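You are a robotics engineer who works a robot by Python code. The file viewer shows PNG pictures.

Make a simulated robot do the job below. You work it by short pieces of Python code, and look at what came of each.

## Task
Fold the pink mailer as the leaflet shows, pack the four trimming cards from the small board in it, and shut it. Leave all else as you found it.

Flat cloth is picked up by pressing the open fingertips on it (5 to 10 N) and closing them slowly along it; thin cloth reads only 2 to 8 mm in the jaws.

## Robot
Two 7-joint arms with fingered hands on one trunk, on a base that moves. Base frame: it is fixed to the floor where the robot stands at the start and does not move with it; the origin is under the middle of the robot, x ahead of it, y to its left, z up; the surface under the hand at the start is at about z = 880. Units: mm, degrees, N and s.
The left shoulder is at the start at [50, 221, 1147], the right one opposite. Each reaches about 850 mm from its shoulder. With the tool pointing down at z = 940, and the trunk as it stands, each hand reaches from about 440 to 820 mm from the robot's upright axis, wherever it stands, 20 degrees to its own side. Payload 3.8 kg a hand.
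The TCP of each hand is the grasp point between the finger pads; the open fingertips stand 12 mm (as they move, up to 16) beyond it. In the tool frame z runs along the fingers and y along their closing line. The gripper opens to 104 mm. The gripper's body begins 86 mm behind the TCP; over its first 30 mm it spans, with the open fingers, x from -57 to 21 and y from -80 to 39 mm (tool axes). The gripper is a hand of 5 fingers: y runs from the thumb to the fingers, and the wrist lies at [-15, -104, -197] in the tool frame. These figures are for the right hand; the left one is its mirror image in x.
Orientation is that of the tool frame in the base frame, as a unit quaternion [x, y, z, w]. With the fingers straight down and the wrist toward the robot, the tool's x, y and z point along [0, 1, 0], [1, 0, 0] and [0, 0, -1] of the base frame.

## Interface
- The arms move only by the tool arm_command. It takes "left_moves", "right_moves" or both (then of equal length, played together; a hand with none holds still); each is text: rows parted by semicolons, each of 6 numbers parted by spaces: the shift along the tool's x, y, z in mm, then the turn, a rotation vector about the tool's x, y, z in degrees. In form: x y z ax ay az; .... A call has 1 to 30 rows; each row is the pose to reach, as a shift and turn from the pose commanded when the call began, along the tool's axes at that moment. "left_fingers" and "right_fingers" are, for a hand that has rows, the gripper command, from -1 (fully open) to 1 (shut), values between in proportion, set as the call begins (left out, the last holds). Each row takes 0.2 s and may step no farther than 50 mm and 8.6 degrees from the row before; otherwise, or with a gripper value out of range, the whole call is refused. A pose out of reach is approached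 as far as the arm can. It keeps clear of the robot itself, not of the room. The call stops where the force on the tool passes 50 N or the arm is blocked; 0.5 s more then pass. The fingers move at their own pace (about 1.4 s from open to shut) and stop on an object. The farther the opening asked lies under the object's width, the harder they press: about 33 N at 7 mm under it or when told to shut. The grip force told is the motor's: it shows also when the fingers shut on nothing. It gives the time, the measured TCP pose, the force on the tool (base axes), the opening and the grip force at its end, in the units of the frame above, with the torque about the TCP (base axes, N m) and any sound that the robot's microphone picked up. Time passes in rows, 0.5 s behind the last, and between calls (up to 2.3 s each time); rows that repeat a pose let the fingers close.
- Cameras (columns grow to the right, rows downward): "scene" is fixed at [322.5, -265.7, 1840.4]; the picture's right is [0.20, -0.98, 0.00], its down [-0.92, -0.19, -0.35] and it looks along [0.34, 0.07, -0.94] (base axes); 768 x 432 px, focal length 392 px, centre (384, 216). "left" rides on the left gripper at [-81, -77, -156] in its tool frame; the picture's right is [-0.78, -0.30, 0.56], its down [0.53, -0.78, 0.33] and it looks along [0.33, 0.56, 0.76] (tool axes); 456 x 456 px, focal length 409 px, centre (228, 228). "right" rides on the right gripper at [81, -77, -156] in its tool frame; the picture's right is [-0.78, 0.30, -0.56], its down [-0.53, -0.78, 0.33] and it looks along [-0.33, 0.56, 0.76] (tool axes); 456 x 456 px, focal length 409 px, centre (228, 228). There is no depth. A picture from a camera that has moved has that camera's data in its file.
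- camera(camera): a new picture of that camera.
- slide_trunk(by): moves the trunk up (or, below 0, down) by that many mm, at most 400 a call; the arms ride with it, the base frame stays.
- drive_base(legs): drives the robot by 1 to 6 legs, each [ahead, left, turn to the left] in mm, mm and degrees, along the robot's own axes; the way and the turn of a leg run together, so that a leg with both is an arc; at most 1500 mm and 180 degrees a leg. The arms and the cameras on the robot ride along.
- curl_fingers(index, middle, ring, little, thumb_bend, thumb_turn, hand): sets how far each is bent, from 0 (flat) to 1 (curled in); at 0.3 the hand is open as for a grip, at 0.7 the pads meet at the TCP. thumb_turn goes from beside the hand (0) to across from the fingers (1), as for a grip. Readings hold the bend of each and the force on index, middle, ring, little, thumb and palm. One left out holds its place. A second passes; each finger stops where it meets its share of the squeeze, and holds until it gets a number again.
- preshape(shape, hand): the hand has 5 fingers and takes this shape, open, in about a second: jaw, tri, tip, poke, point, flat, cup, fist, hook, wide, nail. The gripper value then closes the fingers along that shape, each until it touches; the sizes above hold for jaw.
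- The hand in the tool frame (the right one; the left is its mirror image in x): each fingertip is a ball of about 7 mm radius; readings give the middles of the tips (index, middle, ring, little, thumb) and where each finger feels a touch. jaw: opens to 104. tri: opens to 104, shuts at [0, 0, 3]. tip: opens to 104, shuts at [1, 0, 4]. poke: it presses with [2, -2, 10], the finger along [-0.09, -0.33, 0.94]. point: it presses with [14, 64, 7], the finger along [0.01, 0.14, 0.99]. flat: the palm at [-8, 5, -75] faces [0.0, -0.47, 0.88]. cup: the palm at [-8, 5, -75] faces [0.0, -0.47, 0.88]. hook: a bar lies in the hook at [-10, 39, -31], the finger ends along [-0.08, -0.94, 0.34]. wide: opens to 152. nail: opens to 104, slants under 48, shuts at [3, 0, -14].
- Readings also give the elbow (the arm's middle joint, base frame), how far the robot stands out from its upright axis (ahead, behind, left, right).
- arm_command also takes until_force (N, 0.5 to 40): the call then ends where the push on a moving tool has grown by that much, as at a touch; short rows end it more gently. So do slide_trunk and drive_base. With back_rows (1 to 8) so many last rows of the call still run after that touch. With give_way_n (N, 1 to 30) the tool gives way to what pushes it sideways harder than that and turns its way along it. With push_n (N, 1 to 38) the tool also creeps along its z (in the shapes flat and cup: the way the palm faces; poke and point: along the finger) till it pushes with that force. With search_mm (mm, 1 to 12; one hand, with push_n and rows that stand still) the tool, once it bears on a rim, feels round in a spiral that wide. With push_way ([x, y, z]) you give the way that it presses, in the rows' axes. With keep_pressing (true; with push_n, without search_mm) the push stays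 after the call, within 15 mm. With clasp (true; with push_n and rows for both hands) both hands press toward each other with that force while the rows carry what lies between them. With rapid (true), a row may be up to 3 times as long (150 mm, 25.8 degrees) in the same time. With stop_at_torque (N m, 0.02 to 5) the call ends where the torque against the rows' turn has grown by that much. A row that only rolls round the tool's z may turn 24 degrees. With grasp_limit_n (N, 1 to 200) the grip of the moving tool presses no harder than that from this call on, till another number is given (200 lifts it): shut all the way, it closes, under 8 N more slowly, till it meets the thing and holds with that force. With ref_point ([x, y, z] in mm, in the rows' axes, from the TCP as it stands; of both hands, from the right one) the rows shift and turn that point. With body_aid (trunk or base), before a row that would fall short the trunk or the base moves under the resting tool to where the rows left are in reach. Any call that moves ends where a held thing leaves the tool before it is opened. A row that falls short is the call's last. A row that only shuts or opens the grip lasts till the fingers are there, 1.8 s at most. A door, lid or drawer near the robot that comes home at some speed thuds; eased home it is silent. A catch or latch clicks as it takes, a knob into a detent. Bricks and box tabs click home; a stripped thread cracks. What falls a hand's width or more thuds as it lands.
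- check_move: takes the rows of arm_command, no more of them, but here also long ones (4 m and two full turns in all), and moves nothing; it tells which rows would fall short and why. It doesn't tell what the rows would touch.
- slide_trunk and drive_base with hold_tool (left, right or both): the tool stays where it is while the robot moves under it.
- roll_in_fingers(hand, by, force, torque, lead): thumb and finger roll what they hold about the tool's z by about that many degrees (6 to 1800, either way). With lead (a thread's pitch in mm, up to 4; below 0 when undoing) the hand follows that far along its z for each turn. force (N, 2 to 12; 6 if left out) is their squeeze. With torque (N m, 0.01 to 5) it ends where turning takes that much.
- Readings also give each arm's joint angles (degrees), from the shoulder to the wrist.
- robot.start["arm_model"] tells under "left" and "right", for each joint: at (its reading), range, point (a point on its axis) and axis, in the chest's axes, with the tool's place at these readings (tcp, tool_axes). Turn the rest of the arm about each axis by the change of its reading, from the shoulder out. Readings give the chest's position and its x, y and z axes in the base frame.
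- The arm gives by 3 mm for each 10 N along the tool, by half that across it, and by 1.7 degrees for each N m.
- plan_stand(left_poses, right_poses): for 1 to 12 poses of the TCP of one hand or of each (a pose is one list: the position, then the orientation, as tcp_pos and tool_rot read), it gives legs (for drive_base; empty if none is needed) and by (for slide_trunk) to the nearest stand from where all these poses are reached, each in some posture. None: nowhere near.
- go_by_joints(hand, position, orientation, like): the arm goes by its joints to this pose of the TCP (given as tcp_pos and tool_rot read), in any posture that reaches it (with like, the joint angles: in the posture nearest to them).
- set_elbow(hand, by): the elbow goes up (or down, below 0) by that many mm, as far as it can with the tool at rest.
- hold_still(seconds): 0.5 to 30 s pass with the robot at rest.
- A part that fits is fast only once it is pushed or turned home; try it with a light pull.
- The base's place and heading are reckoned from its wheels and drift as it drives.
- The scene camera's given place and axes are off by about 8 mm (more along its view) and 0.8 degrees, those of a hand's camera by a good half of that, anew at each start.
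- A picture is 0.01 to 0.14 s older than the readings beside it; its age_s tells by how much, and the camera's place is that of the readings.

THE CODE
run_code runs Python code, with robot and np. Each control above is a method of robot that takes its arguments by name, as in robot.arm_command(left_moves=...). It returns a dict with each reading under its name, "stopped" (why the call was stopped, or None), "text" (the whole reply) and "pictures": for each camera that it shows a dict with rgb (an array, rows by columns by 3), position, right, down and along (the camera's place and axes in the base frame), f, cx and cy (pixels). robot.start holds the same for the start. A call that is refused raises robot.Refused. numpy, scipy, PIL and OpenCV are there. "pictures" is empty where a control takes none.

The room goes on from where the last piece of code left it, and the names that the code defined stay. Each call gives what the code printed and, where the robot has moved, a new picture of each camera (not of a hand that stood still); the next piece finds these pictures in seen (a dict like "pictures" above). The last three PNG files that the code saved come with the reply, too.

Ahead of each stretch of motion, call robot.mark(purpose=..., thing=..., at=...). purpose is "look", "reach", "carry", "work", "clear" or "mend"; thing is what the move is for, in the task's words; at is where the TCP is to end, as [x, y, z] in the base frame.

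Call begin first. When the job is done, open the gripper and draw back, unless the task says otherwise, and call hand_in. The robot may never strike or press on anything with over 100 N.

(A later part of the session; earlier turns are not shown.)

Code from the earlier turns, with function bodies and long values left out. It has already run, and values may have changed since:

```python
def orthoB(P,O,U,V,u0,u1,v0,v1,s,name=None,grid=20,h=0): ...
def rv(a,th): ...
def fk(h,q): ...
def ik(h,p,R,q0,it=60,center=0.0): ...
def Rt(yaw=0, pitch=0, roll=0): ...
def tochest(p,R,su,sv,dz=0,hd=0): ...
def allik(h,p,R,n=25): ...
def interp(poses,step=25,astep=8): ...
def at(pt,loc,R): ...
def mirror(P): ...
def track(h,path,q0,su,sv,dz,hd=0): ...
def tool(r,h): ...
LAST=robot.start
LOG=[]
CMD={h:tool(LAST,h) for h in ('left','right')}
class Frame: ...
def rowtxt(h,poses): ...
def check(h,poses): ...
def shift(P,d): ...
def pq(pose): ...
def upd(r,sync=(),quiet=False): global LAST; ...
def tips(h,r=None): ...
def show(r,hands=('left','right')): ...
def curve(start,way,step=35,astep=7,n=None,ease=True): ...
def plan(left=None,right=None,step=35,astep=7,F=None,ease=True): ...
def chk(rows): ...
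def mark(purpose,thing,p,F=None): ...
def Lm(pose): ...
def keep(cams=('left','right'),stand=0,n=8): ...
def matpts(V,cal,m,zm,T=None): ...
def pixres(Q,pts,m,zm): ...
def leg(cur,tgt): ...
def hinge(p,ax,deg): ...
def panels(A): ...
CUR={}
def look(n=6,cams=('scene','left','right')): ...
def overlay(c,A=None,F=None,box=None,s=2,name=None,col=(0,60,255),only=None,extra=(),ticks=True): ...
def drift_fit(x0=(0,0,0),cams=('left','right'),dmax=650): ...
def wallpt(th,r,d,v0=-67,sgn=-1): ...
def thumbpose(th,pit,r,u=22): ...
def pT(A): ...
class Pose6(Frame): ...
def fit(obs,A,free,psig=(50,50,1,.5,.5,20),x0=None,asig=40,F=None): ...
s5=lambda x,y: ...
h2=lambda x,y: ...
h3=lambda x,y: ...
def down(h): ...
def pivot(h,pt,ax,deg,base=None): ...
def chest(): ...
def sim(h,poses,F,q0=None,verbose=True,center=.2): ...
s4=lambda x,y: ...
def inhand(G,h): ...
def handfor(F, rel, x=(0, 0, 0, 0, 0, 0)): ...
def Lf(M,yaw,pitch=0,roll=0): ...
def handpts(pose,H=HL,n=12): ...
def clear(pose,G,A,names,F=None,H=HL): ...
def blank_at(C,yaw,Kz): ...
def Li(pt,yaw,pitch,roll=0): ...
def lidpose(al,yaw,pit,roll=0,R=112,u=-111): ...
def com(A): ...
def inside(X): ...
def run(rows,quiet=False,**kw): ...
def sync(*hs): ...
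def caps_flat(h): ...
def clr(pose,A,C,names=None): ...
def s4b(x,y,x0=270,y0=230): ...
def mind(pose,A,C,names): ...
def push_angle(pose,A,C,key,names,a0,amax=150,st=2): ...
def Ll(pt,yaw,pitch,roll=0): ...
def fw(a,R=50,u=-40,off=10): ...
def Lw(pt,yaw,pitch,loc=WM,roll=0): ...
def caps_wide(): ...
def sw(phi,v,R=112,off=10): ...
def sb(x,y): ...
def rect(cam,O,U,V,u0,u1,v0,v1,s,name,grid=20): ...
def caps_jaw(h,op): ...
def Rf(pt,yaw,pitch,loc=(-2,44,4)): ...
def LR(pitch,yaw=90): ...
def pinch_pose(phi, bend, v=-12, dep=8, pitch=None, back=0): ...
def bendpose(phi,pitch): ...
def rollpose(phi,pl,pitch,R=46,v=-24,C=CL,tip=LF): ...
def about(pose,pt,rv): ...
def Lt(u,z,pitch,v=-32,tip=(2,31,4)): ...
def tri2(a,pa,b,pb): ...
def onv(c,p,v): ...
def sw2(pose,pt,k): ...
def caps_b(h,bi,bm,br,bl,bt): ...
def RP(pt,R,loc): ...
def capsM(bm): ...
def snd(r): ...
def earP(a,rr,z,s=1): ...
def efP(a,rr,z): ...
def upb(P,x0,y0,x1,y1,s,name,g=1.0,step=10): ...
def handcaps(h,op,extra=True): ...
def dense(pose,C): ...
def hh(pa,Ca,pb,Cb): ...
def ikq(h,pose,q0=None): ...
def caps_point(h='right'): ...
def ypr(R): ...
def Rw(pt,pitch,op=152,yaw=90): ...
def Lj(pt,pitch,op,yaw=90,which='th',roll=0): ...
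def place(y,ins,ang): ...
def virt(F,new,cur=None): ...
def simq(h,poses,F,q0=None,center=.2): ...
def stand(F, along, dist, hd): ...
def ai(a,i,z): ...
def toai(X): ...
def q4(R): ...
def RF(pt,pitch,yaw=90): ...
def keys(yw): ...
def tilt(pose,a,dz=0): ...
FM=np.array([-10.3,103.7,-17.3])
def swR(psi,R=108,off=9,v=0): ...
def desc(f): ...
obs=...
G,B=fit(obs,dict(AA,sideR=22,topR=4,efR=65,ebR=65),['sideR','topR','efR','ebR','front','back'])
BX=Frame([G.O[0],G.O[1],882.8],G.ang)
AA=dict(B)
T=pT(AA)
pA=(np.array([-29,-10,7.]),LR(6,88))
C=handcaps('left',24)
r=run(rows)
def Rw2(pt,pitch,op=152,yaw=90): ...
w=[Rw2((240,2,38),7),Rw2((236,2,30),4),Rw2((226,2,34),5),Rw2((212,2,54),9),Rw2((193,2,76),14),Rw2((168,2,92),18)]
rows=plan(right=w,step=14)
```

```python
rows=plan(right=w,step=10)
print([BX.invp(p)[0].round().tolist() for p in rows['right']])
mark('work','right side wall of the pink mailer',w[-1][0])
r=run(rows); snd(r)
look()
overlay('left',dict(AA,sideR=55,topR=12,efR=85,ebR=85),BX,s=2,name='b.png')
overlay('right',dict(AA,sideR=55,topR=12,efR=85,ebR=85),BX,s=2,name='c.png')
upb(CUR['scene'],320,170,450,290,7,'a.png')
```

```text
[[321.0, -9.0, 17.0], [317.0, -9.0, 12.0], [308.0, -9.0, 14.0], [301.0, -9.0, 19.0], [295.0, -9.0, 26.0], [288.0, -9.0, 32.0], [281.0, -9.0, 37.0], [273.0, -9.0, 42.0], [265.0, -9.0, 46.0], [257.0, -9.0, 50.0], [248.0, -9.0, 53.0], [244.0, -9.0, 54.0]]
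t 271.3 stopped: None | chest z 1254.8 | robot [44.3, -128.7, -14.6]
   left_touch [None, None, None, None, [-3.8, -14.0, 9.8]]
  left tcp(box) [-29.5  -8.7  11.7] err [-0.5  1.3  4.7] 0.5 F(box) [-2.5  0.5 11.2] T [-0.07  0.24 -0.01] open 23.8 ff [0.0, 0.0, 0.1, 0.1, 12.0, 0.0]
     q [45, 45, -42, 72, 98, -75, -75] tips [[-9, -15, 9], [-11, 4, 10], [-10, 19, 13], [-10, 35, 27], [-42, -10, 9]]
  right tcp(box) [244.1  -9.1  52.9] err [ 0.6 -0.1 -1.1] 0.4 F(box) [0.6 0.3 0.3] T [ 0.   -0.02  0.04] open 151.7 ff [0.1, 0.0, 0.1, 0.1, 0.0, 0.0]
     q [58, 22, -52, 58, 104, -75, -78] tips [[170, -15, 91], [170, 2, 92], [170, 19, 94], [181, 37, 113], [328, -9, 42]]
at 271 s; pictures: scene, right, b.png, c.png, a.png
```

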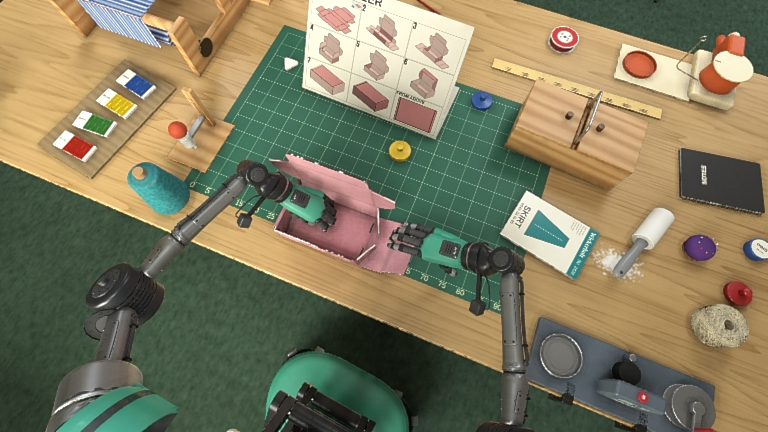

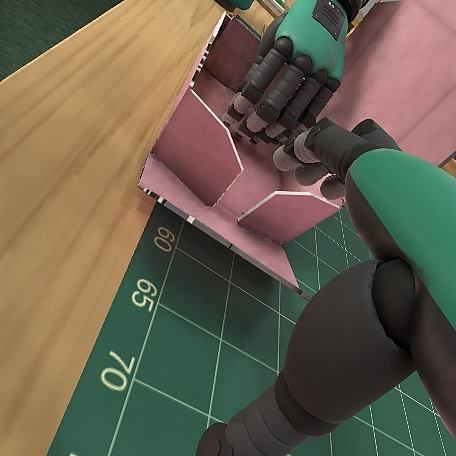

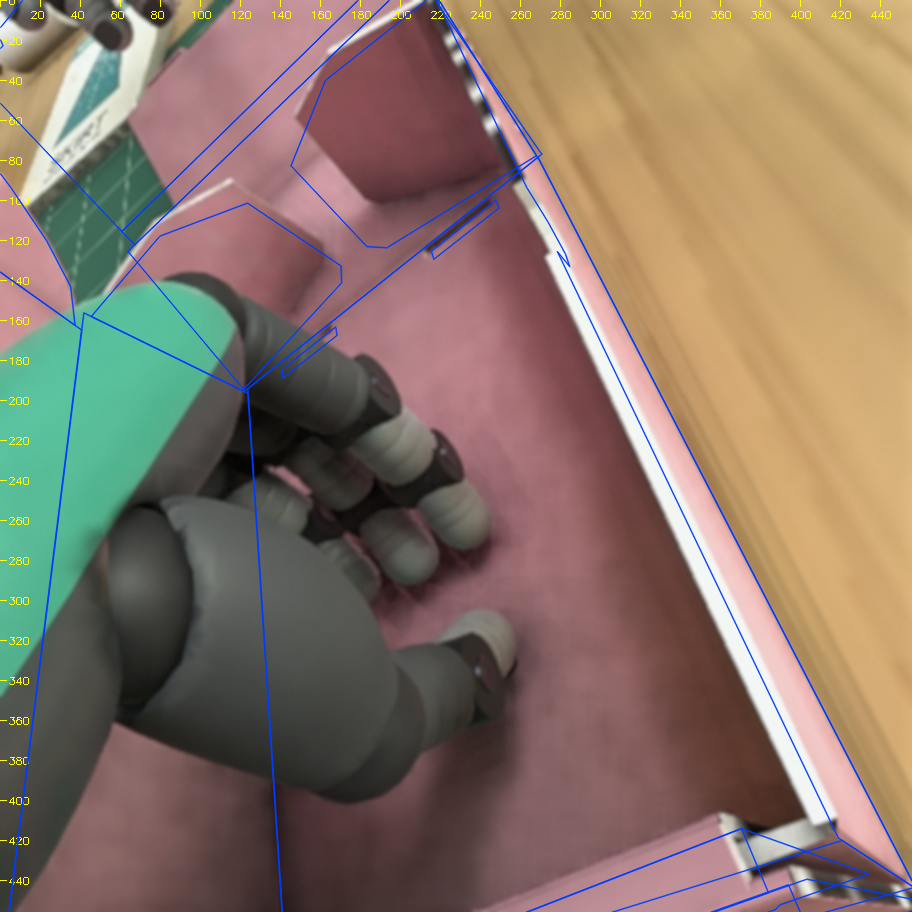

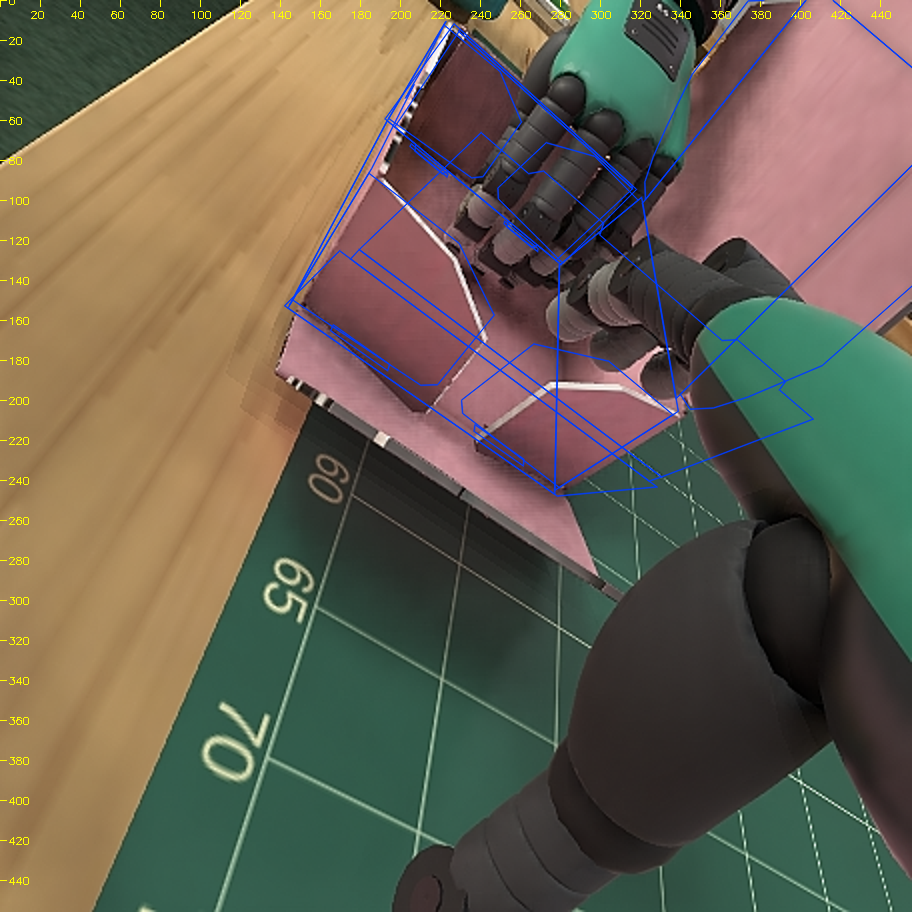

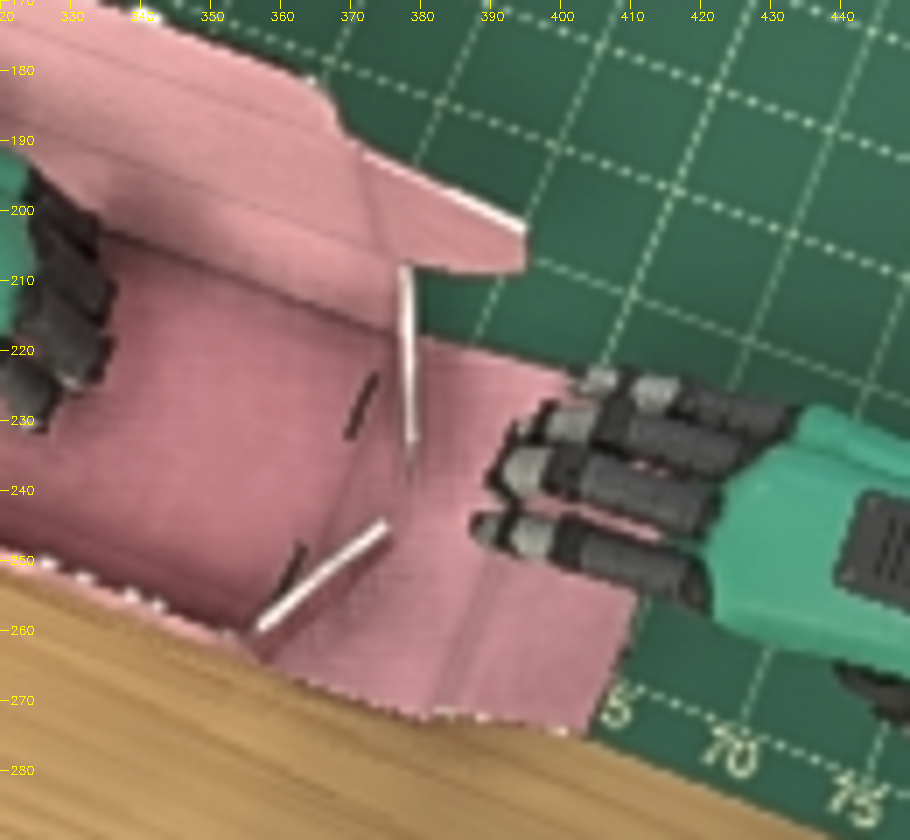

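```python
upb(CUR['right'],120,70,360,320,4,'b.png',g=1.0)
upb(CUR['left'],30,0,280,200,4,'a.png',g=1.0)
for r_ in LOG[-45:]:
    s='%.1f '%r_.get('time_s',0)
    for h in ('left','right'):
        if h+'_tcp_pos' in r_:
            s+=' | %s %s op%.0f F%s ff%s'%(h[0],np.round(r_[h+'_tcp_pos']).astype(int).tolist(),r_[h+'_opening'],np.round(r_[h+'_wrist_force'],0).astype(int).tolist(),np.round(r_[h+'_finger forces'],1).tolist()[:5])+' '+r_[h+'_shape'][:4]
    print(s, r_.get('heard',''))
```

```text
185.8  | l [451, -182, 920] op38 F[-2, 0, -2] ff[4.9, 1.4, 0.4, 0.0, 7.8] wide | r [405, -348, 924] op73 F[-2, 3, 17] ff[0.0, 17.4, 0.0, 0.0, 8.1] fing 
187.8  | l [451, -188, 922] op58 F[1, -2, 0] ff[0.8, 0.1, 0.4, 0.0, 0.0] wide | r [408, -352, 925] op62 F[2, -1, 18] ff[0.2, 16.3, 0.0, 0.0, 2.0] fing 
190.3  | l [450, -182, 913] op42 F[0, -2, 2] ff[0.0, 0.1, 1.1, 1.2, 0.0] wide | r [408, -352, 925] op74 F[4, -2, 17] ff[0.0, 15.9, 0.0, 0.1, 1.1] fing 
192.4  | l [450, -180, 911] op32 F[0, 6, 2] ff[2.9, 0.8, 1.0, 0.0, 11.6] wide | r [408, -351, 926] op74 F[3, -2, 17] ff[0.0, 15.9, 0.0, 0.0, 1.1] fing 
193.9  | l [450, -178, 910] op29 F[2, 5, 1] ff[8.6, 3.6, 2.5, 0.0, 20.4] wide | r [408, -351, 925] op74 F[3, -1, 18] ff[0.0, 16.1, 0.1, 0.1, 1.1] fing 
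195.2  | l [448, -175, 910] op27 F[0, -3, 0] ff[14.2, 6.3, 4.5, 0.1, 25.0] wide | r [408, -352, 925] op74 F[3, -1, 16] ff[0.1, 16.3, 0.0, 0.0, 1.2] fing 
196.5  | l [449, -174, 910] op27 F[-2, -1, 0] ff[11.7, 5.6, 4.8, 0.0, 24.5] wide | r [409, -352, 926] op74 F[3, -1, 17] ff[0.0, 16.6, 0.0, 0.0, 1.3] fing 
198.8  | l [450, -176, 912] op26 F[0, -1, 0] ff[14.7, 5.9, 3.3, 0.1, 26.4] wide | r [409, -404, 961] op99 F[0, 0, 0] ff[0.0, 0.0, 0.0, 0.0, 0.0] jaw 
200.1  | l [450, -176, 912] op26 F[1, 0, 0] ff[12.5, 5.3, 4.8, 0.0, 25.2] wide | r [408, -404, 961] op141 F[-1, 0, 0] ff[0.0, 0.0, 0.0, 0.0, 0.0] fing 
201.5  | l [450, -176, 912] op26 F[0, 1, 0] ff[12.3, 5.3, 4.8, 0.0, 25.1] wide | r [408, -404, 961] op110 F[0, 0, 0] ff[0.0, 0.0, 0.0, 0.0, 0.0] fing 
203.7  | l [450, -176, 912] op26 F[0, 0, 0] ff[12.7, 5.2, 4.3, 0.0, 24.8] wide | r [464, -406, 928] op108 F[0, -1, 0] ff[0.0, 0.0, 0.0, 0.1, 0.3] fing 
204.9  | l [450, -176, 912] op26 F[0, 0, 1] ff[12.3, 5.2, 4.3, 0.0, 24.9] wide | r [464, -406, 928] op108 F[0, -1, -1] ff[0.0, 0.5, 0.0, 0.0, 0.3] fing 
207.3  | l [450, -176, 912] op33 F[0, 0, 0] ff[0.4, 0.3, 0.1, 0.0, 0.9] fing | r [464, -406, 928] op106 F[0, 0, 2] ff[0.0, 0.7, 0.0, 0.1, 0.4] fing 
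208.8  | l [449, -176, 912] op31 F[0, 1, -1] ff[1.2, 0.0, 0.0, 0.0, 1.9] fing | r [462, -407, 928] op106 F[0, -1, 2] ff[0.0, 1.6, 0.1, 0.0, 1.0] fing 
210.9  | l [451, -176, 912] op26 F[-1, 1, 1] ff[0.0, 6.2, 3.9, 0.1, 10.5] fing | r [462, -407, 928] op104 F[0, -1, 2] ff[0.0, 1.0, 0.0, 0.0, 1.6] fing 
212.0  | l [450, -176, 912] op28 F[0, 0, 1] ff[0.1, 9.5, 3.4, 0.1, 12.0] fing | r [463, -406, 928] op107 F[0, 0, -1] ff[0.0, 0.9, 0.0, 0.0, 0.3] fing 
213.5  | l [449, -177, 909] op28 F[1, -1, 8] ff[0.0, 6.3, 4.0, 0.0, 9.5] fing | r [463, -406, 928] op107 F[1, -1, 0] ff[0.0, 0.6, 0.0, 0.1, 0.2] fing 
214.5  | l [450, -175, 910] op29 F[-1, -1, 7] ff[0.0, 8.2, 3.3, 0.0, 10.0] fing | r [463, -406, 929] op99 F[1, -1, 0] ff[0.0, 1.5, 0.1, 0.1, 1.0] fing 
216.1  | l [450, -175, 909] op6 F[-1, -1, 7] ff[2.2, 7.4, 1.8, 0.0, 10.3] fing | r [463, -406, 929] op102 F[1, -2, 0] ff[0.0, 1.6, 0.0, 0.0, 1.5] fing 
218.5  | l [450, -177, 895] op7 F[0, 0, 15] ff[4.4, 9.9, 3.2, 0.1, 16.5] fing | r [463, -406, 928] op100 F[0, 0, 1] ff[0.1, 1.2, 0.0, 0.1, 0.9] fing 
219.4  | l [450, -177, 895] op6 F[-1, -2, 16] ff[18.3, 2.8, 2.9, 0.1, 17.7] fing | r [463, -406, 928] op106 F[0, 0, 0] ff[0.0, 1.0, 0.1, 0.1, 0.0] fing 
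222.9  | l [450, -176, 894] op6 F[-1, -2, 14] ff[18.4, 2.3, 3.3, 0.1, 17.2] fing | r [396, -377, 967] op108 F[0, 0, 0] ff[0.0, 0.0, 0.1, 0.0, 0.0] fing 
227.8  | l [450, -176, 893] op6 F[-1, -3, 15] ff[24.4, 3.3, 2.4, 0.0, 18.6] fing | r [455, -337, 979] op56 F[0, -1, 0] ff[0.1, 0.0, 0.0, 0.0, 0.0] jaw 
229.4  | l [450, -176, 893] op6 F[0, -2, 14] ff[24.4, 3.3, 2.4, 0.0, 18.5] fing | r [455, -337, 979] op0 F[-2, 1, 0] ff[0.1, 0.1, 0.0, 0.0, 0.0] poin 
231.6  | l [449, -177, 894] op6 F[0, 0, 5] ff[2.9, 0.6, 4.1, 0.0, 8.3] fing | r [344, -249, 922] op96 F[0, -1, -1] ff[0.0, 0.0, 0.1, 0.0, 0.0] poin 
233.4  | l [452, -178, 893] op6 F[4, -1, 6] ff[8.3, 1.1, 2.2, 0.1, 10.5] fing | r [361, -244, 922] op96 F[-5, 0, 0] ff[5.6, 0.0, 0.0, 0.1, 0.0] poin 
235.0  | l [453, -176, 895] op6 F[5, 1, 6] ff[8.3, 0.8, 1.8, 0.0, 10.6] fing | r [366, -243, 922] op96 F[-7, -1, -2] ff[6.7, 0.1, 0.0, 0.0, 0.1] poin 
237.1  | l [450, -176, 893] op6 F[1, -1, 6] ff[6.8, 1.6, 2.2, 0.0, 9.9] fing | r [382, -232, 950] op0 F[0, -1, 0] ff[0.1, 0.1, 0.1, 0.0, 0.0] poin 
238.9  | l [453, -176, 894] op6 F[4, 0, 5] ff[18.3, 0.1, 0.9, 0.0, 9.6] fing | r [381, -230, 934] op0 F[-1, -1, 12] ff[15.1, 0.1, 0.1, 0.1, 0.0] poin 
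240.2  | l [450, -177, 893] op6 F[1, 0, 4] ff[4.5, 1.1, 3.7, 0.1, 8.6] fing | r [385, -234, 935] op0 F[0, -1, 16] ff[17.3, 0.0, 0.0, 0.0, 0.1] poin 
241.6  | l [450, -178, 894] op9 F[1, -2, 6] ff[6.8, 0.0, 0.1, 0.1, 2.0] fing | r [384, -234, 935] op0 F[2, 2, 15] ff[17.0, 0.0, 0.0, 0.0, 0.0] poin click, click
243.4  | l [448, -172, 895] op1 F[0, 0, 0] ff[22.6, 7.4, 3.4, 0.1, 30.2] wide | r [368, -249, 955] op96 F[0, 1, 0] ff[0.1, 0.0, 0.0, 0.0, 0.0] poin 
246.9  | l [595, -7, 906] op1 F[0, 0, 0] ff[20.1, 7.3, 3.0, 0.0, 30.3] wide | r [459, -473, 921] op96 F[0, -1, 0] ff[0.1, 0.1, 0.1, 0.0, 0.1] poin 
247.8  | l [595, -7, 905] op1 F[-1, 0, -1] ff[20.2, 7.0, 3.7, 0.0, 30.8] wide | r [459, -473, 920] op0 F[0, 0, -1] ff[0.0, 0.0, 0.0, 0.1, 0.1] flat 
250.3  | l [595, -6, 912] op1 F[0, 0, -1] ff[21.3, 6.8, 3.3, 0.0, 31.6] wide | r [517, -464, 851] op0 F[0, 1, 0] ff[0.0, 0.0, 0.0, 0.0, 0.2] flat 
252.2  | l [594, -7, 894] op1 F[1, 1, 0] ff[20.7, 6.7, 3.6, 0.0, 31.1] wide | r [539, -426, 852] op0 F[0, 0, 1] ff[0.1, 0.1, 0.1, 0.0, 0.0] flat 
255.3  | l [565, -200, 951] op106 F[0, 0, 0] ff[0.0, 0.1, 0.0, 0.1, 0.0] wide | r [539, -426, 852] op0 F[0, 0, -1] ff[0.0, 0.1, 0.3, 0.1, 0.0] flat 
257.5  | l [570, -199, 910] op110 F[0, 1, 14] ff[0.2, 0.1, 0.0, 0.1, 13.7] wide | r [538, -427, 852] op0 F[1, 0, 0] ff[0.0, 0.0, 0.9, 0.0, 0.0] flat 
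258.8  | l [570, -199, 910] op74 F[0, -1, 14] ff[0.2, 0.1, 0.4, 0.0, 13.8] fing | r [538, -427, 852] op96 F[-1, 0, -1] ff[0.1, 0.0, 0.8, 0.0, 0.0] flat 
261.2  | l [571, -199, 909] op66 F[0, 1, 2] ff[0.1, 0.1, 0.0, 0.0, 1.9] fing | r [545, -382, 915] op96 F[0, -1, 0] ff[0.0, 1.0, 0.0, 0.0, 0.0] flat 
262.2  | l [570, -200, 909] op64 F[1, 2, 2] ff[1.1, 0.0, 0.0, 0.0, 1.7] fing | r [545, -378, 911] op96 F[0, -1, 0] ff[0.0, 1.2, 0.1, 0.0, 0.0] flat 
263.4  | l [570, -200, 909] op66 F[0, 1, 2] ff[0.1, 0.0, 0.1, 0.0, 2.1] fing | r [545, -378, 911] op127 F[0, -1, -1] ff[0.0, 0.6, 0.0, 0.0, 0.0] wide 
265.9  | l [596, -58, 915] op23 F[0, 0, 0] ff[0.1, 0.1, 0.1, 0.0, 0.0] wide | r [546, -377, 903] op152 F[0, 0, 0] ff[0.0, 0.2, 0.0, 0.0, 0.0] wide 
267.6  | l [601, -36, 897] op24 F[0, 2, 16] ff[0.0, 0.0, 0.0, 0.0, 16.6] wide | r [545, -377, 902] op152 F[0, -1, 0] ff[0.0, 0.4, 0.0, 0.0, 0.1] wide 
271.3  | l [601, -35, 894] op24 F[1, 2, 11] ff[0.0, 0.0, 0.1, 0.1, 12.0] wide | r [557, -305, 936] op152 F[0, -1, 0] ff[0.1, 0.0, 0.1, 0.1, 0.0] wide
at 271 s; pictures: b.png, a.png
```

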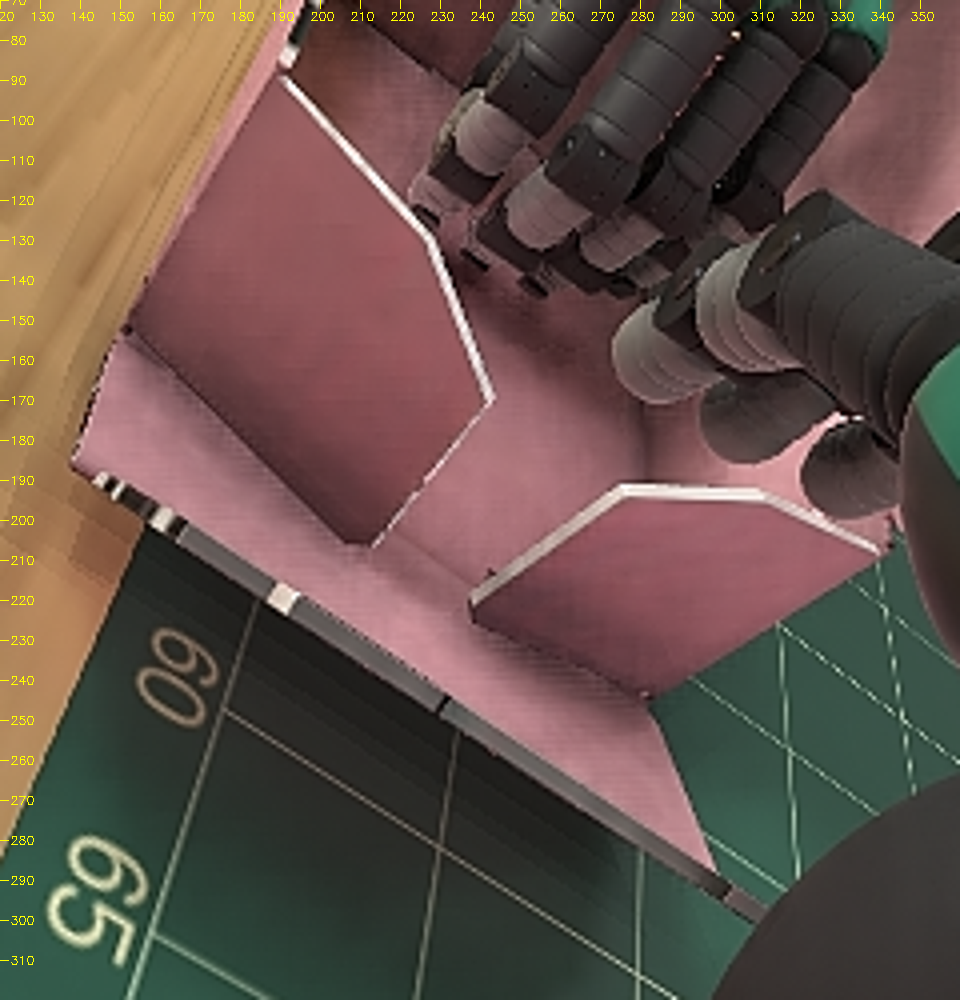

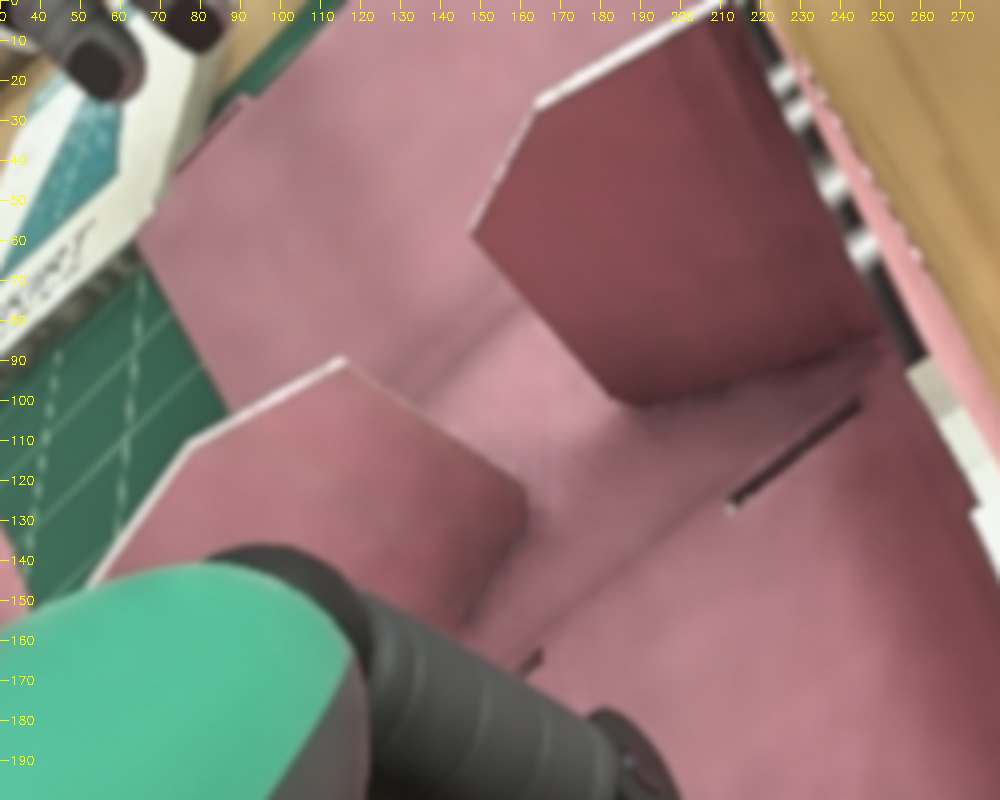

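```python
obs=[('left',(164.5,25.5),'efR',(143,-126.5,-1.2)),('left',(147.5,58),'efR',(168,-112,-1.2)),
('left',(245,101),'floor',(101.75,-49)),('left',(212.5,126),'floor',(101.75,-22)),('left',(165.5,164),'floor',(101.75,22)),('left',(64,60),'innR',(240,62)),('left',(116,90),'ebR',(168,112,-1.2)),('left',(77.5,111),'ebR',(143,126.5,-1.2)),
('right',(227.5,129),'efR',(143,-126.5,-1.2)),('right',(242.5,169.5),'efR',(168,-112,-1.2)),('right',(190.5,89.5),'efR',(105.5,-128,-1.2)),('right',(275.5,192.5),'ebR',(168,112,-1.2)),('right',(311,193.5),'ebR',(143,126.5,-1.2)),('right',(340,207.5),'ebR',(105.5,128,-1.2)),
('right',(238.5,221),'ebR',(168,74,-1.2)),('right',(213,206.5),'efR',(168,-74,-1.2)),
('right',(146,191),'innR',(240,-62,-1.2)),('right',(190.5,219.5),'innR',(241.7,-24,-1.2)),('right',(230.5,246),'innR',(241.7,24,-1.2)),('right',(138,186),'sideR',(172,-68.5,-1.2)),
('scene',(404,275),'innR',(240,-62)),('scene',(378,208),'ebR',(105.5,128,-1.2))]
obs[16]=('right',(146,191),'innR',(240,-62,-1.2))
G,B=fit(obs,dict(AA,sideR=14,topR=24,efR=65,ebR=65),['sideR','topR','efR','ebR','front','back'])
print(G.O,G.ang,BX.inv(G.O))
overlay('right',B,G,box=(120,70,360,320),s=4,name='b.png')
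for r_ in LOG[-62:-44]:
    s='%.1f '%r_.get('time_s',0)
    for h in ('left','right'):
        if h+'_tcp_pos' in r_:
            s+=' | %s %s op%.0f F%s ff%s'%(h[0],np.round(r_[h+'_tcp_pos']).astype(int).tolist(),r_[h+'_opening'],np.round(r_[h+'_wrist_force'],0).astype(int).tolist(),np.round(r_[h+'_finger forces'],1).tolist()[:5])+' '+r_[h+'_shape'][:4]
    print(s, r_.get('heard',''))
```

```text
pose [-0.8  5.1  1.   0.1 -0.6 -2.1] {'sideR': '10.1±1.2', 'topR': '32.2±1.9', 'efR': '63.4±1.1', 'ebR': '64.5±0.9', 'front': '86.7±0.5', 'back': '85.2±0.5'} res [ -2.3   1.6   0.8   1.1   1.    2.3   0.6   2.2  -0.7   1.    2.6  -2.7  -0.8  -1.9  -2.2  -2.9  -0.8  -1.9  -2.9  -0.3  -0.2  -3.8  -2.   -0.1
  -0.7  -0.7  -0.3   0.2  -2.7   0.3  -4.   -1.4   3.2  -0.2  21.3  14.1  48.6  34.3 -10.6   0.3  -7.3   1.4   2.6  -3.2]
[610.04 -65.15 883.84] -11.162993905520628 [-0.83  5.06  1.04]
129.7  | l [445, -108, 933] op32 F[0, 0, 0] ff[0.0, 0.1, 0.0, 0.0, 0.0] wide | r [396, -283, 899] op70 F[-4, -2, 23] ff[16.1, 7.0, 0.0, 0.0, 0.0] jaw 
133.0  | l [445, -107, 911] op0 F[-1, -3, 2] ff[9.2, 9.4, 5.0, 0.1, 20.8] wide | r [396, -282, 899] op74 F[-2, 0, 22] ff[4.1, 18.6, 0.1, 0.1, 0.0] jaw 
134.6  | l [446, -114, 915] op0 F[-1, -3, 5] ff[12.9, 8.0, 9.8, 3.2, 20.6] wide | r [395, -282, 901] op73 F[-4, -2, 24] ff[3.1, 21.2, 0.0, 0.0, 0.2] jaw 
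136.1  | l [446, -108, 920] op0 F[2, 0, 0] ff[10.2, 5.0, 5.2, 0.3, 19.7] wide | r [394, -281, 900] op74 F[-6, 0, 25] ff[1.5, 23.6, 0.0, 0.0, 0.0] jaw 
140.2  | l [442, -32, 976] op49 F[0, 1, 0] ff[0.1, 0.0, 0.1, 0.0, 0.1] wide | r [394, -281, 900] op73 F[-5, 0, 24] ff[2.5, 22.0, 0.2, 0.0, 0.0] jaw 
144.0  | l [429, -178, 972] op50 F[0, 0, 2] ff[2.7, 0.0, 0.0, 0.0, 0.0] wide | r [394, -282, 900] op72 F[-5, -2, 24] ff[0.4, 23.9, 0.0, 0.0, 0.0] jaw 
145.6  | l [428, -184, 964] op51 F[0, -1, 9] ff[4.2, 4.8, 0.1, 0.0, 0.0] wide | r [394, -281, 900] op72 F[-4, 0, 24] ff[0.0, 23.4, 0.1, 0.0, 0.0] jaw 
146.9  | l [431, -180, 962] op47 F[-1, 0, 5] ff[4.0, 0.0, 0.0, 0.1, 0.1] wide | r [396, -280, 903] op78 F[-1, 0, 6] ff[0.0, 6.0, 0.0, 0.0, 0.0] jaw 
152.4  | l [428, -174, 972] op50 F[1, 0, 1] ff[2.1, 0.1, 0.0, 0.1, 0.0] wide | r [440, -348, 1099] op90 F[1, 0, 1] ff[0.8, 0.0, 0.0, 0.1, 0.0] jaw 
154.0  | l [428, -174, 972] op50 F[0, 0, 1] ff[1.6, 0.0, 0.0, 0.0, 0.0] wide | r [485, -352, 1133] op96 F[0, 0, -1] ff[0.0, 0.0, 0.0, 0.0, 0.0] jaw 
165.3  | l [428, -171, 969] op50 F[0, 1, 2] ff[1.4, 0.1, 0.1, 0.0, 0.0] wide | r [396, -320, 911] op94 F[0, -2, 16] ff[0.0, 14.1, 0.0, 0.0, 0.9] jaw 
174.9  | l [427, -171, 969] op50 F[0, 1, 0] ff[1.0, 0.0, 0.0, 0.0, 0.0] wide | r [397, -319, 910] op60 F[0, 0, 16] ff[0.0, 15.7, 0.0, 0.1, 0.0] fing 
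177.5  | l [442, -188, 952] op50 F[0, 0, 2] ff[0.0, 1.7, 0.0, 0.0, 0.1] wide | r [401, -319, 920] op75 F[1, 0, 16] ff[0.1, 16.2, 0.1, 0.0, 0.0] fing 
179.2  | l [452, -183, 924] op51 F[-2, -3, 6] ff[2.0, 4.6, 0.1, 0.0, 0.1] wide | r [400, -319, 920] op71 F[2, 1, 16] ff[0.0, 15.8, 0.1, 0.1, 0.1] fing 
181.1  | l [452, -182, 918] op40 F[0, -3, 11] ff[6.7, 3.2, 2.0, 0.0, 2.9] wide | r [400, -319, 920] op70 F[2, 0, 15] ff[0.0, 15.8, 0.0, 0.0, 0.0] fing 
182.4  | l [452, -182, 918] op40 F[0, -2, 10] ff[6.6, 3.1, 2.2, 0.0, 2.6] wide | r [400, -319, 920] op70 F[2, 1, 16] ff[0.0, 15.8, 0.0, 0.0, 0.0] fing 
183.7  | l [454, -178, 916] op43 F[-1, -11, 14] ff[8.7, 6.3, 2.2, 0.0, 0.7] wide | r [402, -321, 919] op70 F[3, 1, 16] ff[0.0, 15.9, 0.1, 0.0, 0.1] fing 
185.8  | l [451, -182, 920] op38 F[-2, 0, -2] ff[4.9, 1.4, 0.4, 0.0, 7.8] wide | r [405, -348, 924] op73 F[-2, 3, 17] ff[0.0, 17.4, 0.0, 0.0, 8.1] fing
at 271 s; pictures: b.png
```

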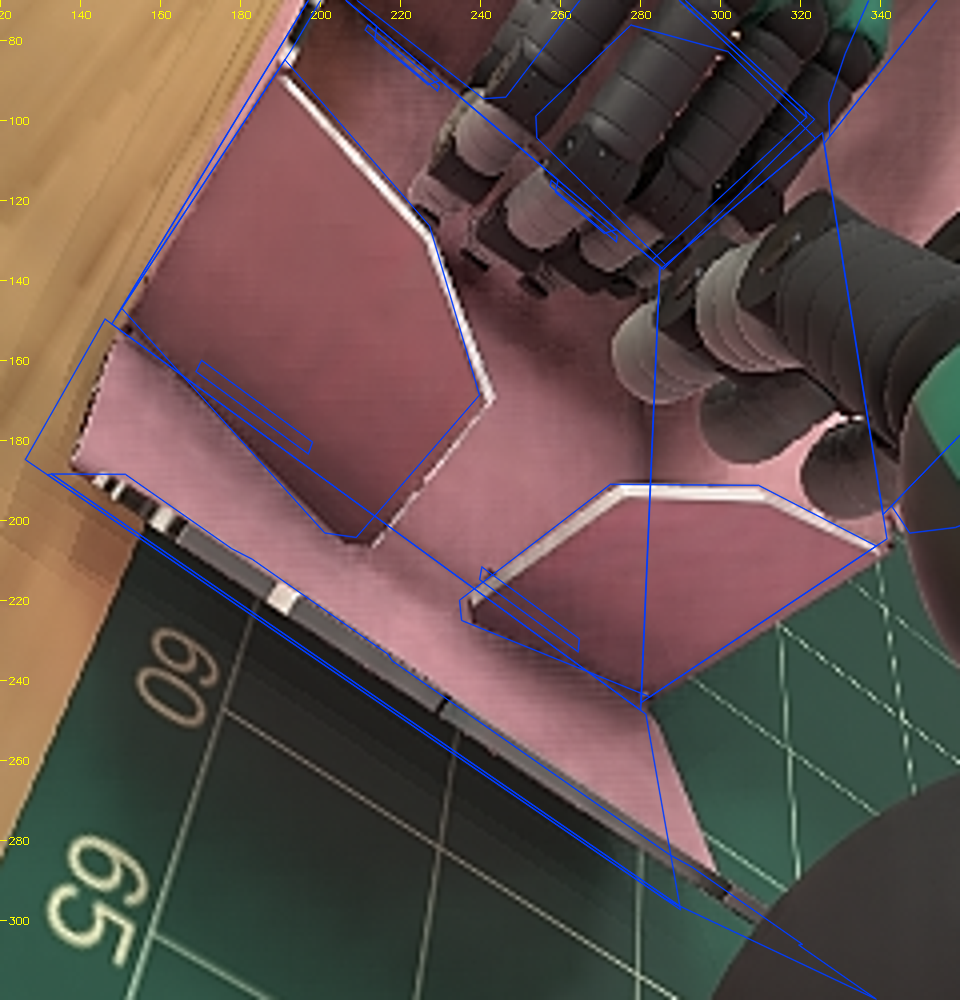

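```python
obs[16]=('right',(161,200),'innR',(240,-62,-1.2)); obs[17]=('right',(190.5,219.5),'innR',(241.7,-46,-1.2)); obs[18]=('right',(230.5,246),'innR',(241.7,-24,-1.2))
obs.append(('right',(300.5,292),'innR',(241.7,24,-1.2)))
G,B=fit(obs,dict(AA,sideR=14,topR=24,efR=65,ebR=65),['sideR','topR','efR','ebR','front','back'])
print(G.O,G.ang,BX.inv(G.O))
BX=Frame([G.O[0],G.O[1],882.8],G.ang); AA=dict(B)
T=pT(AA)
for pn,q in [('innR',(240,0,-1.2)),('sideR',(172,0,-1.2)),('efR',(168,-90,-1.2)),('ebR',(168,90,-1.2))]: print(pn,(T[pn]@np.array([*q,1]))[:3])
for r_ in LOG:
    if r_.get('time_s') in (257.5,258.8): print(r_['left_fingertips'],r_['left_bend'],BX.invp(tool(r_,'left'))[0])
print(BX.invp(CMD['left']),BX.invp(CMD['right']))
```

```text
pose [ 0.4  0.9  0.6 -0.2 -0.5  0.4] {'sideR': '16.5±1.0', 'topR': '21.9±1.6', 'efR': '64.4±0.9', 'ebR': '66.3±0.8', 'front': '85.4±0.5', 'back': '85.3±0.5'} res [-3.5  0.  -1.3  0.9 -0.2  0.2  0.2  1.  -0.4  1.4 -3.3 -0.5 -0.8  0.2 -2.1 -0.6 -0.4 -0.5 -1.1  0.7 -2.  -2.  -1.7  0.3 -0.7 -0.6 -0.8  0.  -2.4
  0.5 -1.8 -0.1  0.2  0.4  0.4  0.5 -1.8 -0.9 -3.2 -0.9  0.6 -2.9  1.1 -4.1  0.1  0.7]
[605.77 -65.69 883.42] -8.690044117632594 [0.38 0.93 0.62]
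innR [223.38   0.    59.5 ]
sideR [169.71   0.    17.03]
efR [133.6  -13.19  27.41]
ebR [131.68  12.3   27.55]
[[-6.2, 58.8, 3.4], [11.4, 61.0, 3.3], [26.8, 62.7, -1.0], [41.7, 57.7, -20.1], [0.2, -61.5, -0.5]] [0.29, 0.29, 0.29, 0.29, 0.38, 0.98] [137.58 -15.16  27.1 ]
[[-3.9, 27.4, 5.6], [10.9, 20.2, 3.5], [27.0, 13.6, -0.5], [42.1, 40.5, -11.8], [-0.3, -62.2, 0.7]] [0.53, 0.6, 0.66, 0.45, 0.38, 0.98] [137.56 -15.06  27.2 ]
(array([-29.45, -10.73,   7.  ]), array([[-0.03,  0.99,  0.1 ],
       [ 1.  ,  0.03,  0.  ],
       [ 0.  ,  0.1 , -0.99]])) (array([243.1 , -11.63,  53.99]), array([[-0.01, -0.95, -0.31],
       [-1.  ,  0.01,  0.  ],
       [-0.  ,  0.31, -0.95]]))
at 271 s; pictures: none, as the robot has not moved
```

```python
mark('mend','right side wall of the pink mailer',RF((196,2,16),12)[0])
r=robot.preshape(shape='flat',hand='right'); upd(r)
cR=BX.invp(CMD['right']); cL=BX.invp(CMD['left'])
print(cR[0]+cR[1]@FM, FM)
wr=[RF((205,2,98),16),RF((243,2,72),13),RF((243,2,42),11),RF((222,2,23),11),RF((198,2,17),12)]
pE=(np.array([88,-13,21.6]),LR(19,88))
wl=[(np.array([-22,-11,45.]),LR(8,88)),(np.array([20,-12,72.]),LR(14,88)),(np.array([72,-13,72.]),LR(19,88)),(np.array([89,-13,50.]),LR(19,88)),(np.array([88,-13,30.]),LR(19,88)),pE]
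rows=plan(left=wl,right=wr,step=22)
chk(rows)
Cf=caps_flat() if 'caps_flat' in globals() else None
for i,(pl,pr) in enumerate(zip(rows['left'],rows['right'])):
    a=BX.invp(pl); b=BX.invp(pr)
    op=min(110,24+(i+1.3)*0.2*74)
    Cl=handcaps('left',min(op,104))
    m=clr(a,AA,Cl,['sideL','innL','topL','front','back','lid','wingL','wingR','tuck','efR','ebR'])
    mm=sorted([(float(v.split()[0]),k,v) for k,v in m.items()])[:2]
    m2=clr(b,AA,Cf,['innR','sideR','wingR','efR','ebR']); mm2=sorted([(float(v.split()[0]),k,v) for k,v in m2.items()])[:1]
    print(i,a[0].round(),int(op),mm,'|',(b[0]+b[1]@FM).round(),mm2,hh(a,Cl,b,Cf))
```

```text
t 272.2 stopped: None | chest z 1254.1 | robot [44.3, -128.6, -14.6]
   left_touch [None, None, None, None, [-4.3, -16.9, 11.5]]
  left tcp(box) [-27.2 -10.3  14.5] err [2.3 0.4 7.5] 0.7 F(box) [ 2.5 -0.4 14.2] T [-0.09  0.24  0.  ] open 22.9 ff [0.0, 0.0, 0.0, 0.0, 14.7, 0.0]
     q [45, 45, -42, 72, 99, -74, -75] tips [[-7, -16, 12], [-8, 2, 13], [-8, 17, 16], [-8, 33, 30], [-41, -11, 10]]
  right tcp(box) [244.  -12.   52.9] err [ 0.9 -0.4 -1.1] 0.4 F(box) [-0.  -1.   0.1] T [-0.01 -0.    0.01] open 96.0 ff [0.1, 0.0, 0.0, 0.0, 0.1, 0.0]
     q [58, 22, -52, 58, 104, -75, -78] tips [[160, -23, 105], [150, -1, 103], [159, 21, 105], [185, 43, 110], [212, -65, 112]]
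[149.9   -0.68 102.49] [-10.3 103.7 -17.3]
11 rows: every row is in reach
Traceback (most recent call last):
  File "code220", line 10, in <module>
    Cf=caps_flat() if 'caps_flat' in globals() else None
       ~~~~~~~~~^^
TypeError: caps_flat() missing 1 required positional argument: 'h'
at 272 s; pictures: scene, right
```

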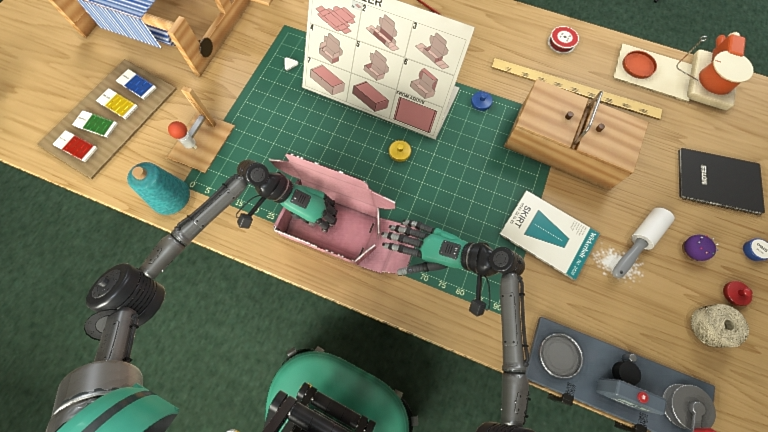

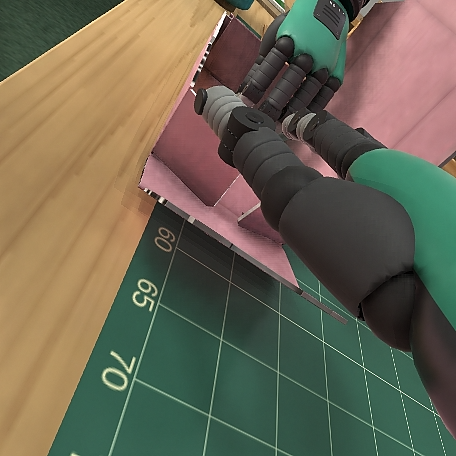

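```python
Cf=caps_flat('right')
print(LAST['right_fingertips'])
for i,(pl,pr) in enumerate(zip(rows['left'],rows['right'])):
    a=BX.invp(pl); b=BX.invp(pr)
    op=min(110,24+(i+2.3)*0.2*74)
    Cl=handcaps('left',min(op,104))
    m=clr(a,AA,Cl,['sideL','innL','topL','front','back','lid','wingL','wingR','tuck','efR','ebR'])
    mm=sorted([(float(v.split()[0]),k,v) for k,v in m.items()])[:2]
    m2=clr(b,AA,Cf,['innR','sideR','wingR','efR','ebR']); mm2=sorted([(float(v.split()[0]),k,v) for k,v in m2.items()])[:1]
    print(i,a[0].round(),int(op),mm,'|',(b[0]+b[1]@FM).round(),mm2,hh(a,Cl,b,Cf))
```

```text
[[12.0, 95.7, -23.5], [-10.6, 104.4, -18.9], [-32.2, 97.4, -23.9], [-54.1, 74.3, -36.0], [53.7, 48.5, -46.6]]
0 [-29. -11.  17.] 58 [(11.0, 'w', '11 wingL@0.5'), (12.0, 't', '12 innL@2.0')] | [159.  -0. 102.] [(37.0, 'r', '37 wingR@0.0')] (128, 'm', 'm')
1 [-25. -11.  37.] 72 [(15.0, 't', '15 innL@1.5'), (15.0, 'w', '15 wingL@0.2')] | [177.   1. 101.] [(41.0, 'l', '41 innR@0.0')] (135, 'm', 'm')
2 [-16. -11.  54.] 87 [(13.0, 'w', '13 tuck@0.2'), (14.0, 'b2', '14 lid@1.0')] | [195.   2.  99.] [(37.0, 'i', '37 innR@0.1')] (139, 'm', 'm')
3 [  1. -12.  66.] 102 [(11.0, 'w', '11 tuck@0.4'), (13.0, 'b2', '13 lid@1.0')] | [213.   2.  96.] [(31.0, 'i', '31 innR@0.0')] (136, 'm', 'm')
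4 [ 20. -12.  72.] 110 [(10.0, 'w', '10 tuck@0.5'), (12.0, 'b2', '12 lid@1.0')] | [230.   2.  88.] [(24.0, 'm', '24 innR@0.0')] (135, 'm', 'm')
5 [ 40. -12.  72.] 110 [(10.0, 'w', '10 tuck@0.8'), (13.0, 'b2', '13 lid@1.0')] | [243.   2.  74.] [(17.0, 'm', '17 innR@0.0')] (130, 'm', 'm')
6 [ 60. -13.  72.] 110 [(10.0, 'w', '10 tuck@1.0'), (14.0, 'b2', '14 lid@1.0')] | [243.   2.  53.] [(10.0, 'm', '10 innR@0.0')] (115, 'm', 'm')
7 [ 79. -13.  69.] 110 [(10.0, 'w', '10 tuck@1.0'), (15.0, 'b2', '15 lid@1.0')] | [239.   2.  34.] [(18.0, 'm', '18 innR@0.0')] (98, 'm', 'm')
8 [ 89. -13.  52.] 110 [(13.0, 'i', '13 efR@0.0'), (13.0, 'w', '13 tuck@1.0')] | [224.   2.  24.] [(16.0, 'm', '16 innR@0.0')] (72, 'm', 'm')
9 [ 88. -13.  32.] 110 [(3.0, 'i', '3 efR@0.1'), (4.0, 'r', '4 ebR@0.0')] | [207.   2.  18.] [(10.0, 'm', '10 innR@0.0')] (52, 'm', 'm')
10 [ 88. -13.  22.] 110 [(2.0, 'i', '2 efR@0.6'), (3.0, 'r', '3 ebR@0.5')] | [198.   2.  17.] [(6.0, 'm', '6 innR@0.0')] (40, 'm', 'm')
at 272 s; pictures: none, as the robot has not moved
```

```python
pE=(np.array([91,-14.5,22.]),LR(19,88))
wl=[(np.array([-22,-12,45.]),LR(8,88)),(np.array([20,-15,72.]),LR(14,88)),(np.array([74,-15,73.]),LR(19,88)),(np.array([92,-14.5,52.]),LR(19,88)),(np.array([91,-14.5,31.]),LR(19,88)),pE]
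wr=[RF((205,2,98),16),RF((245,2,72),13),RF((245,2,42),11),RF((222,2,22),11),RF((198,2,16),12)]
rows=plan(left=wl,right=wr,step=20)
rows['left']=list(rows['left']); rows['right']=list(rows['right'])
# soften the touch-down with one more row
mid=((rows['left'][-1][0]+rows['left'][-2][0])/2,rows['left'][-1][1]); rows['left'].insert(-1,mid)
rows['right'].insert(-1,((rows['right'][-1][0]+rows['right'][-2][0])/2,rows['right'][-1][1]))
chk(rows)
mark('mend','right ears and side wall of the pink mailer',pE[0])
r=run(rows,left_fingers=1-2*110/152); snd(r)
look()
overlay('left',AA,BX,s=2,name='b.png')
overlay('right',AA,BX,s=2,name='c.png')
```

```text
13 rows: every row is in reach
t 275.9 stopped: None | chest z 1253.9 | robot [44.3, -128.6, -14.6]
   left_touch [None, None, None, None, [-4.9, -70.6, 5.9]]
  left tcp(box) [ 92.5 -14.4  27.7] err [1.5 0.1 5.7] 0.6 F(box) [ 1.1 -2.1 11.7] T [-0.09  0.79  0.07] open 111.8 ff [0.1, 0.1, 0.0, 0.0, 11.9, 0.0]
     q [43, 36, -42, 75, 101, -67, -71] tips [[150, -18, 46], [152, -2, 45], [150, 16, 49], [141, 31, 67], [32, -18, 8]]
  right tcp(box) [296.8 -10.7 -23.9] err [ 1.  -2.4 -1.4] 0.2 F(box) [-0.3  0.2  0. ] T [ 0.04 -0.    0.  ] open 96.0 ff [0.0, 0.0, 0.0, 0.1, 0.0, 0.0]
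     q [58, 21, -56, 45, 103, -75, -90] tips [[208, -23, 19], [197, 1, 16], [206, 22, 20], [231, 44, 26], [251, -51, 33]]
at 276 s; pictures: scene, right, left, b.png, c.png
```

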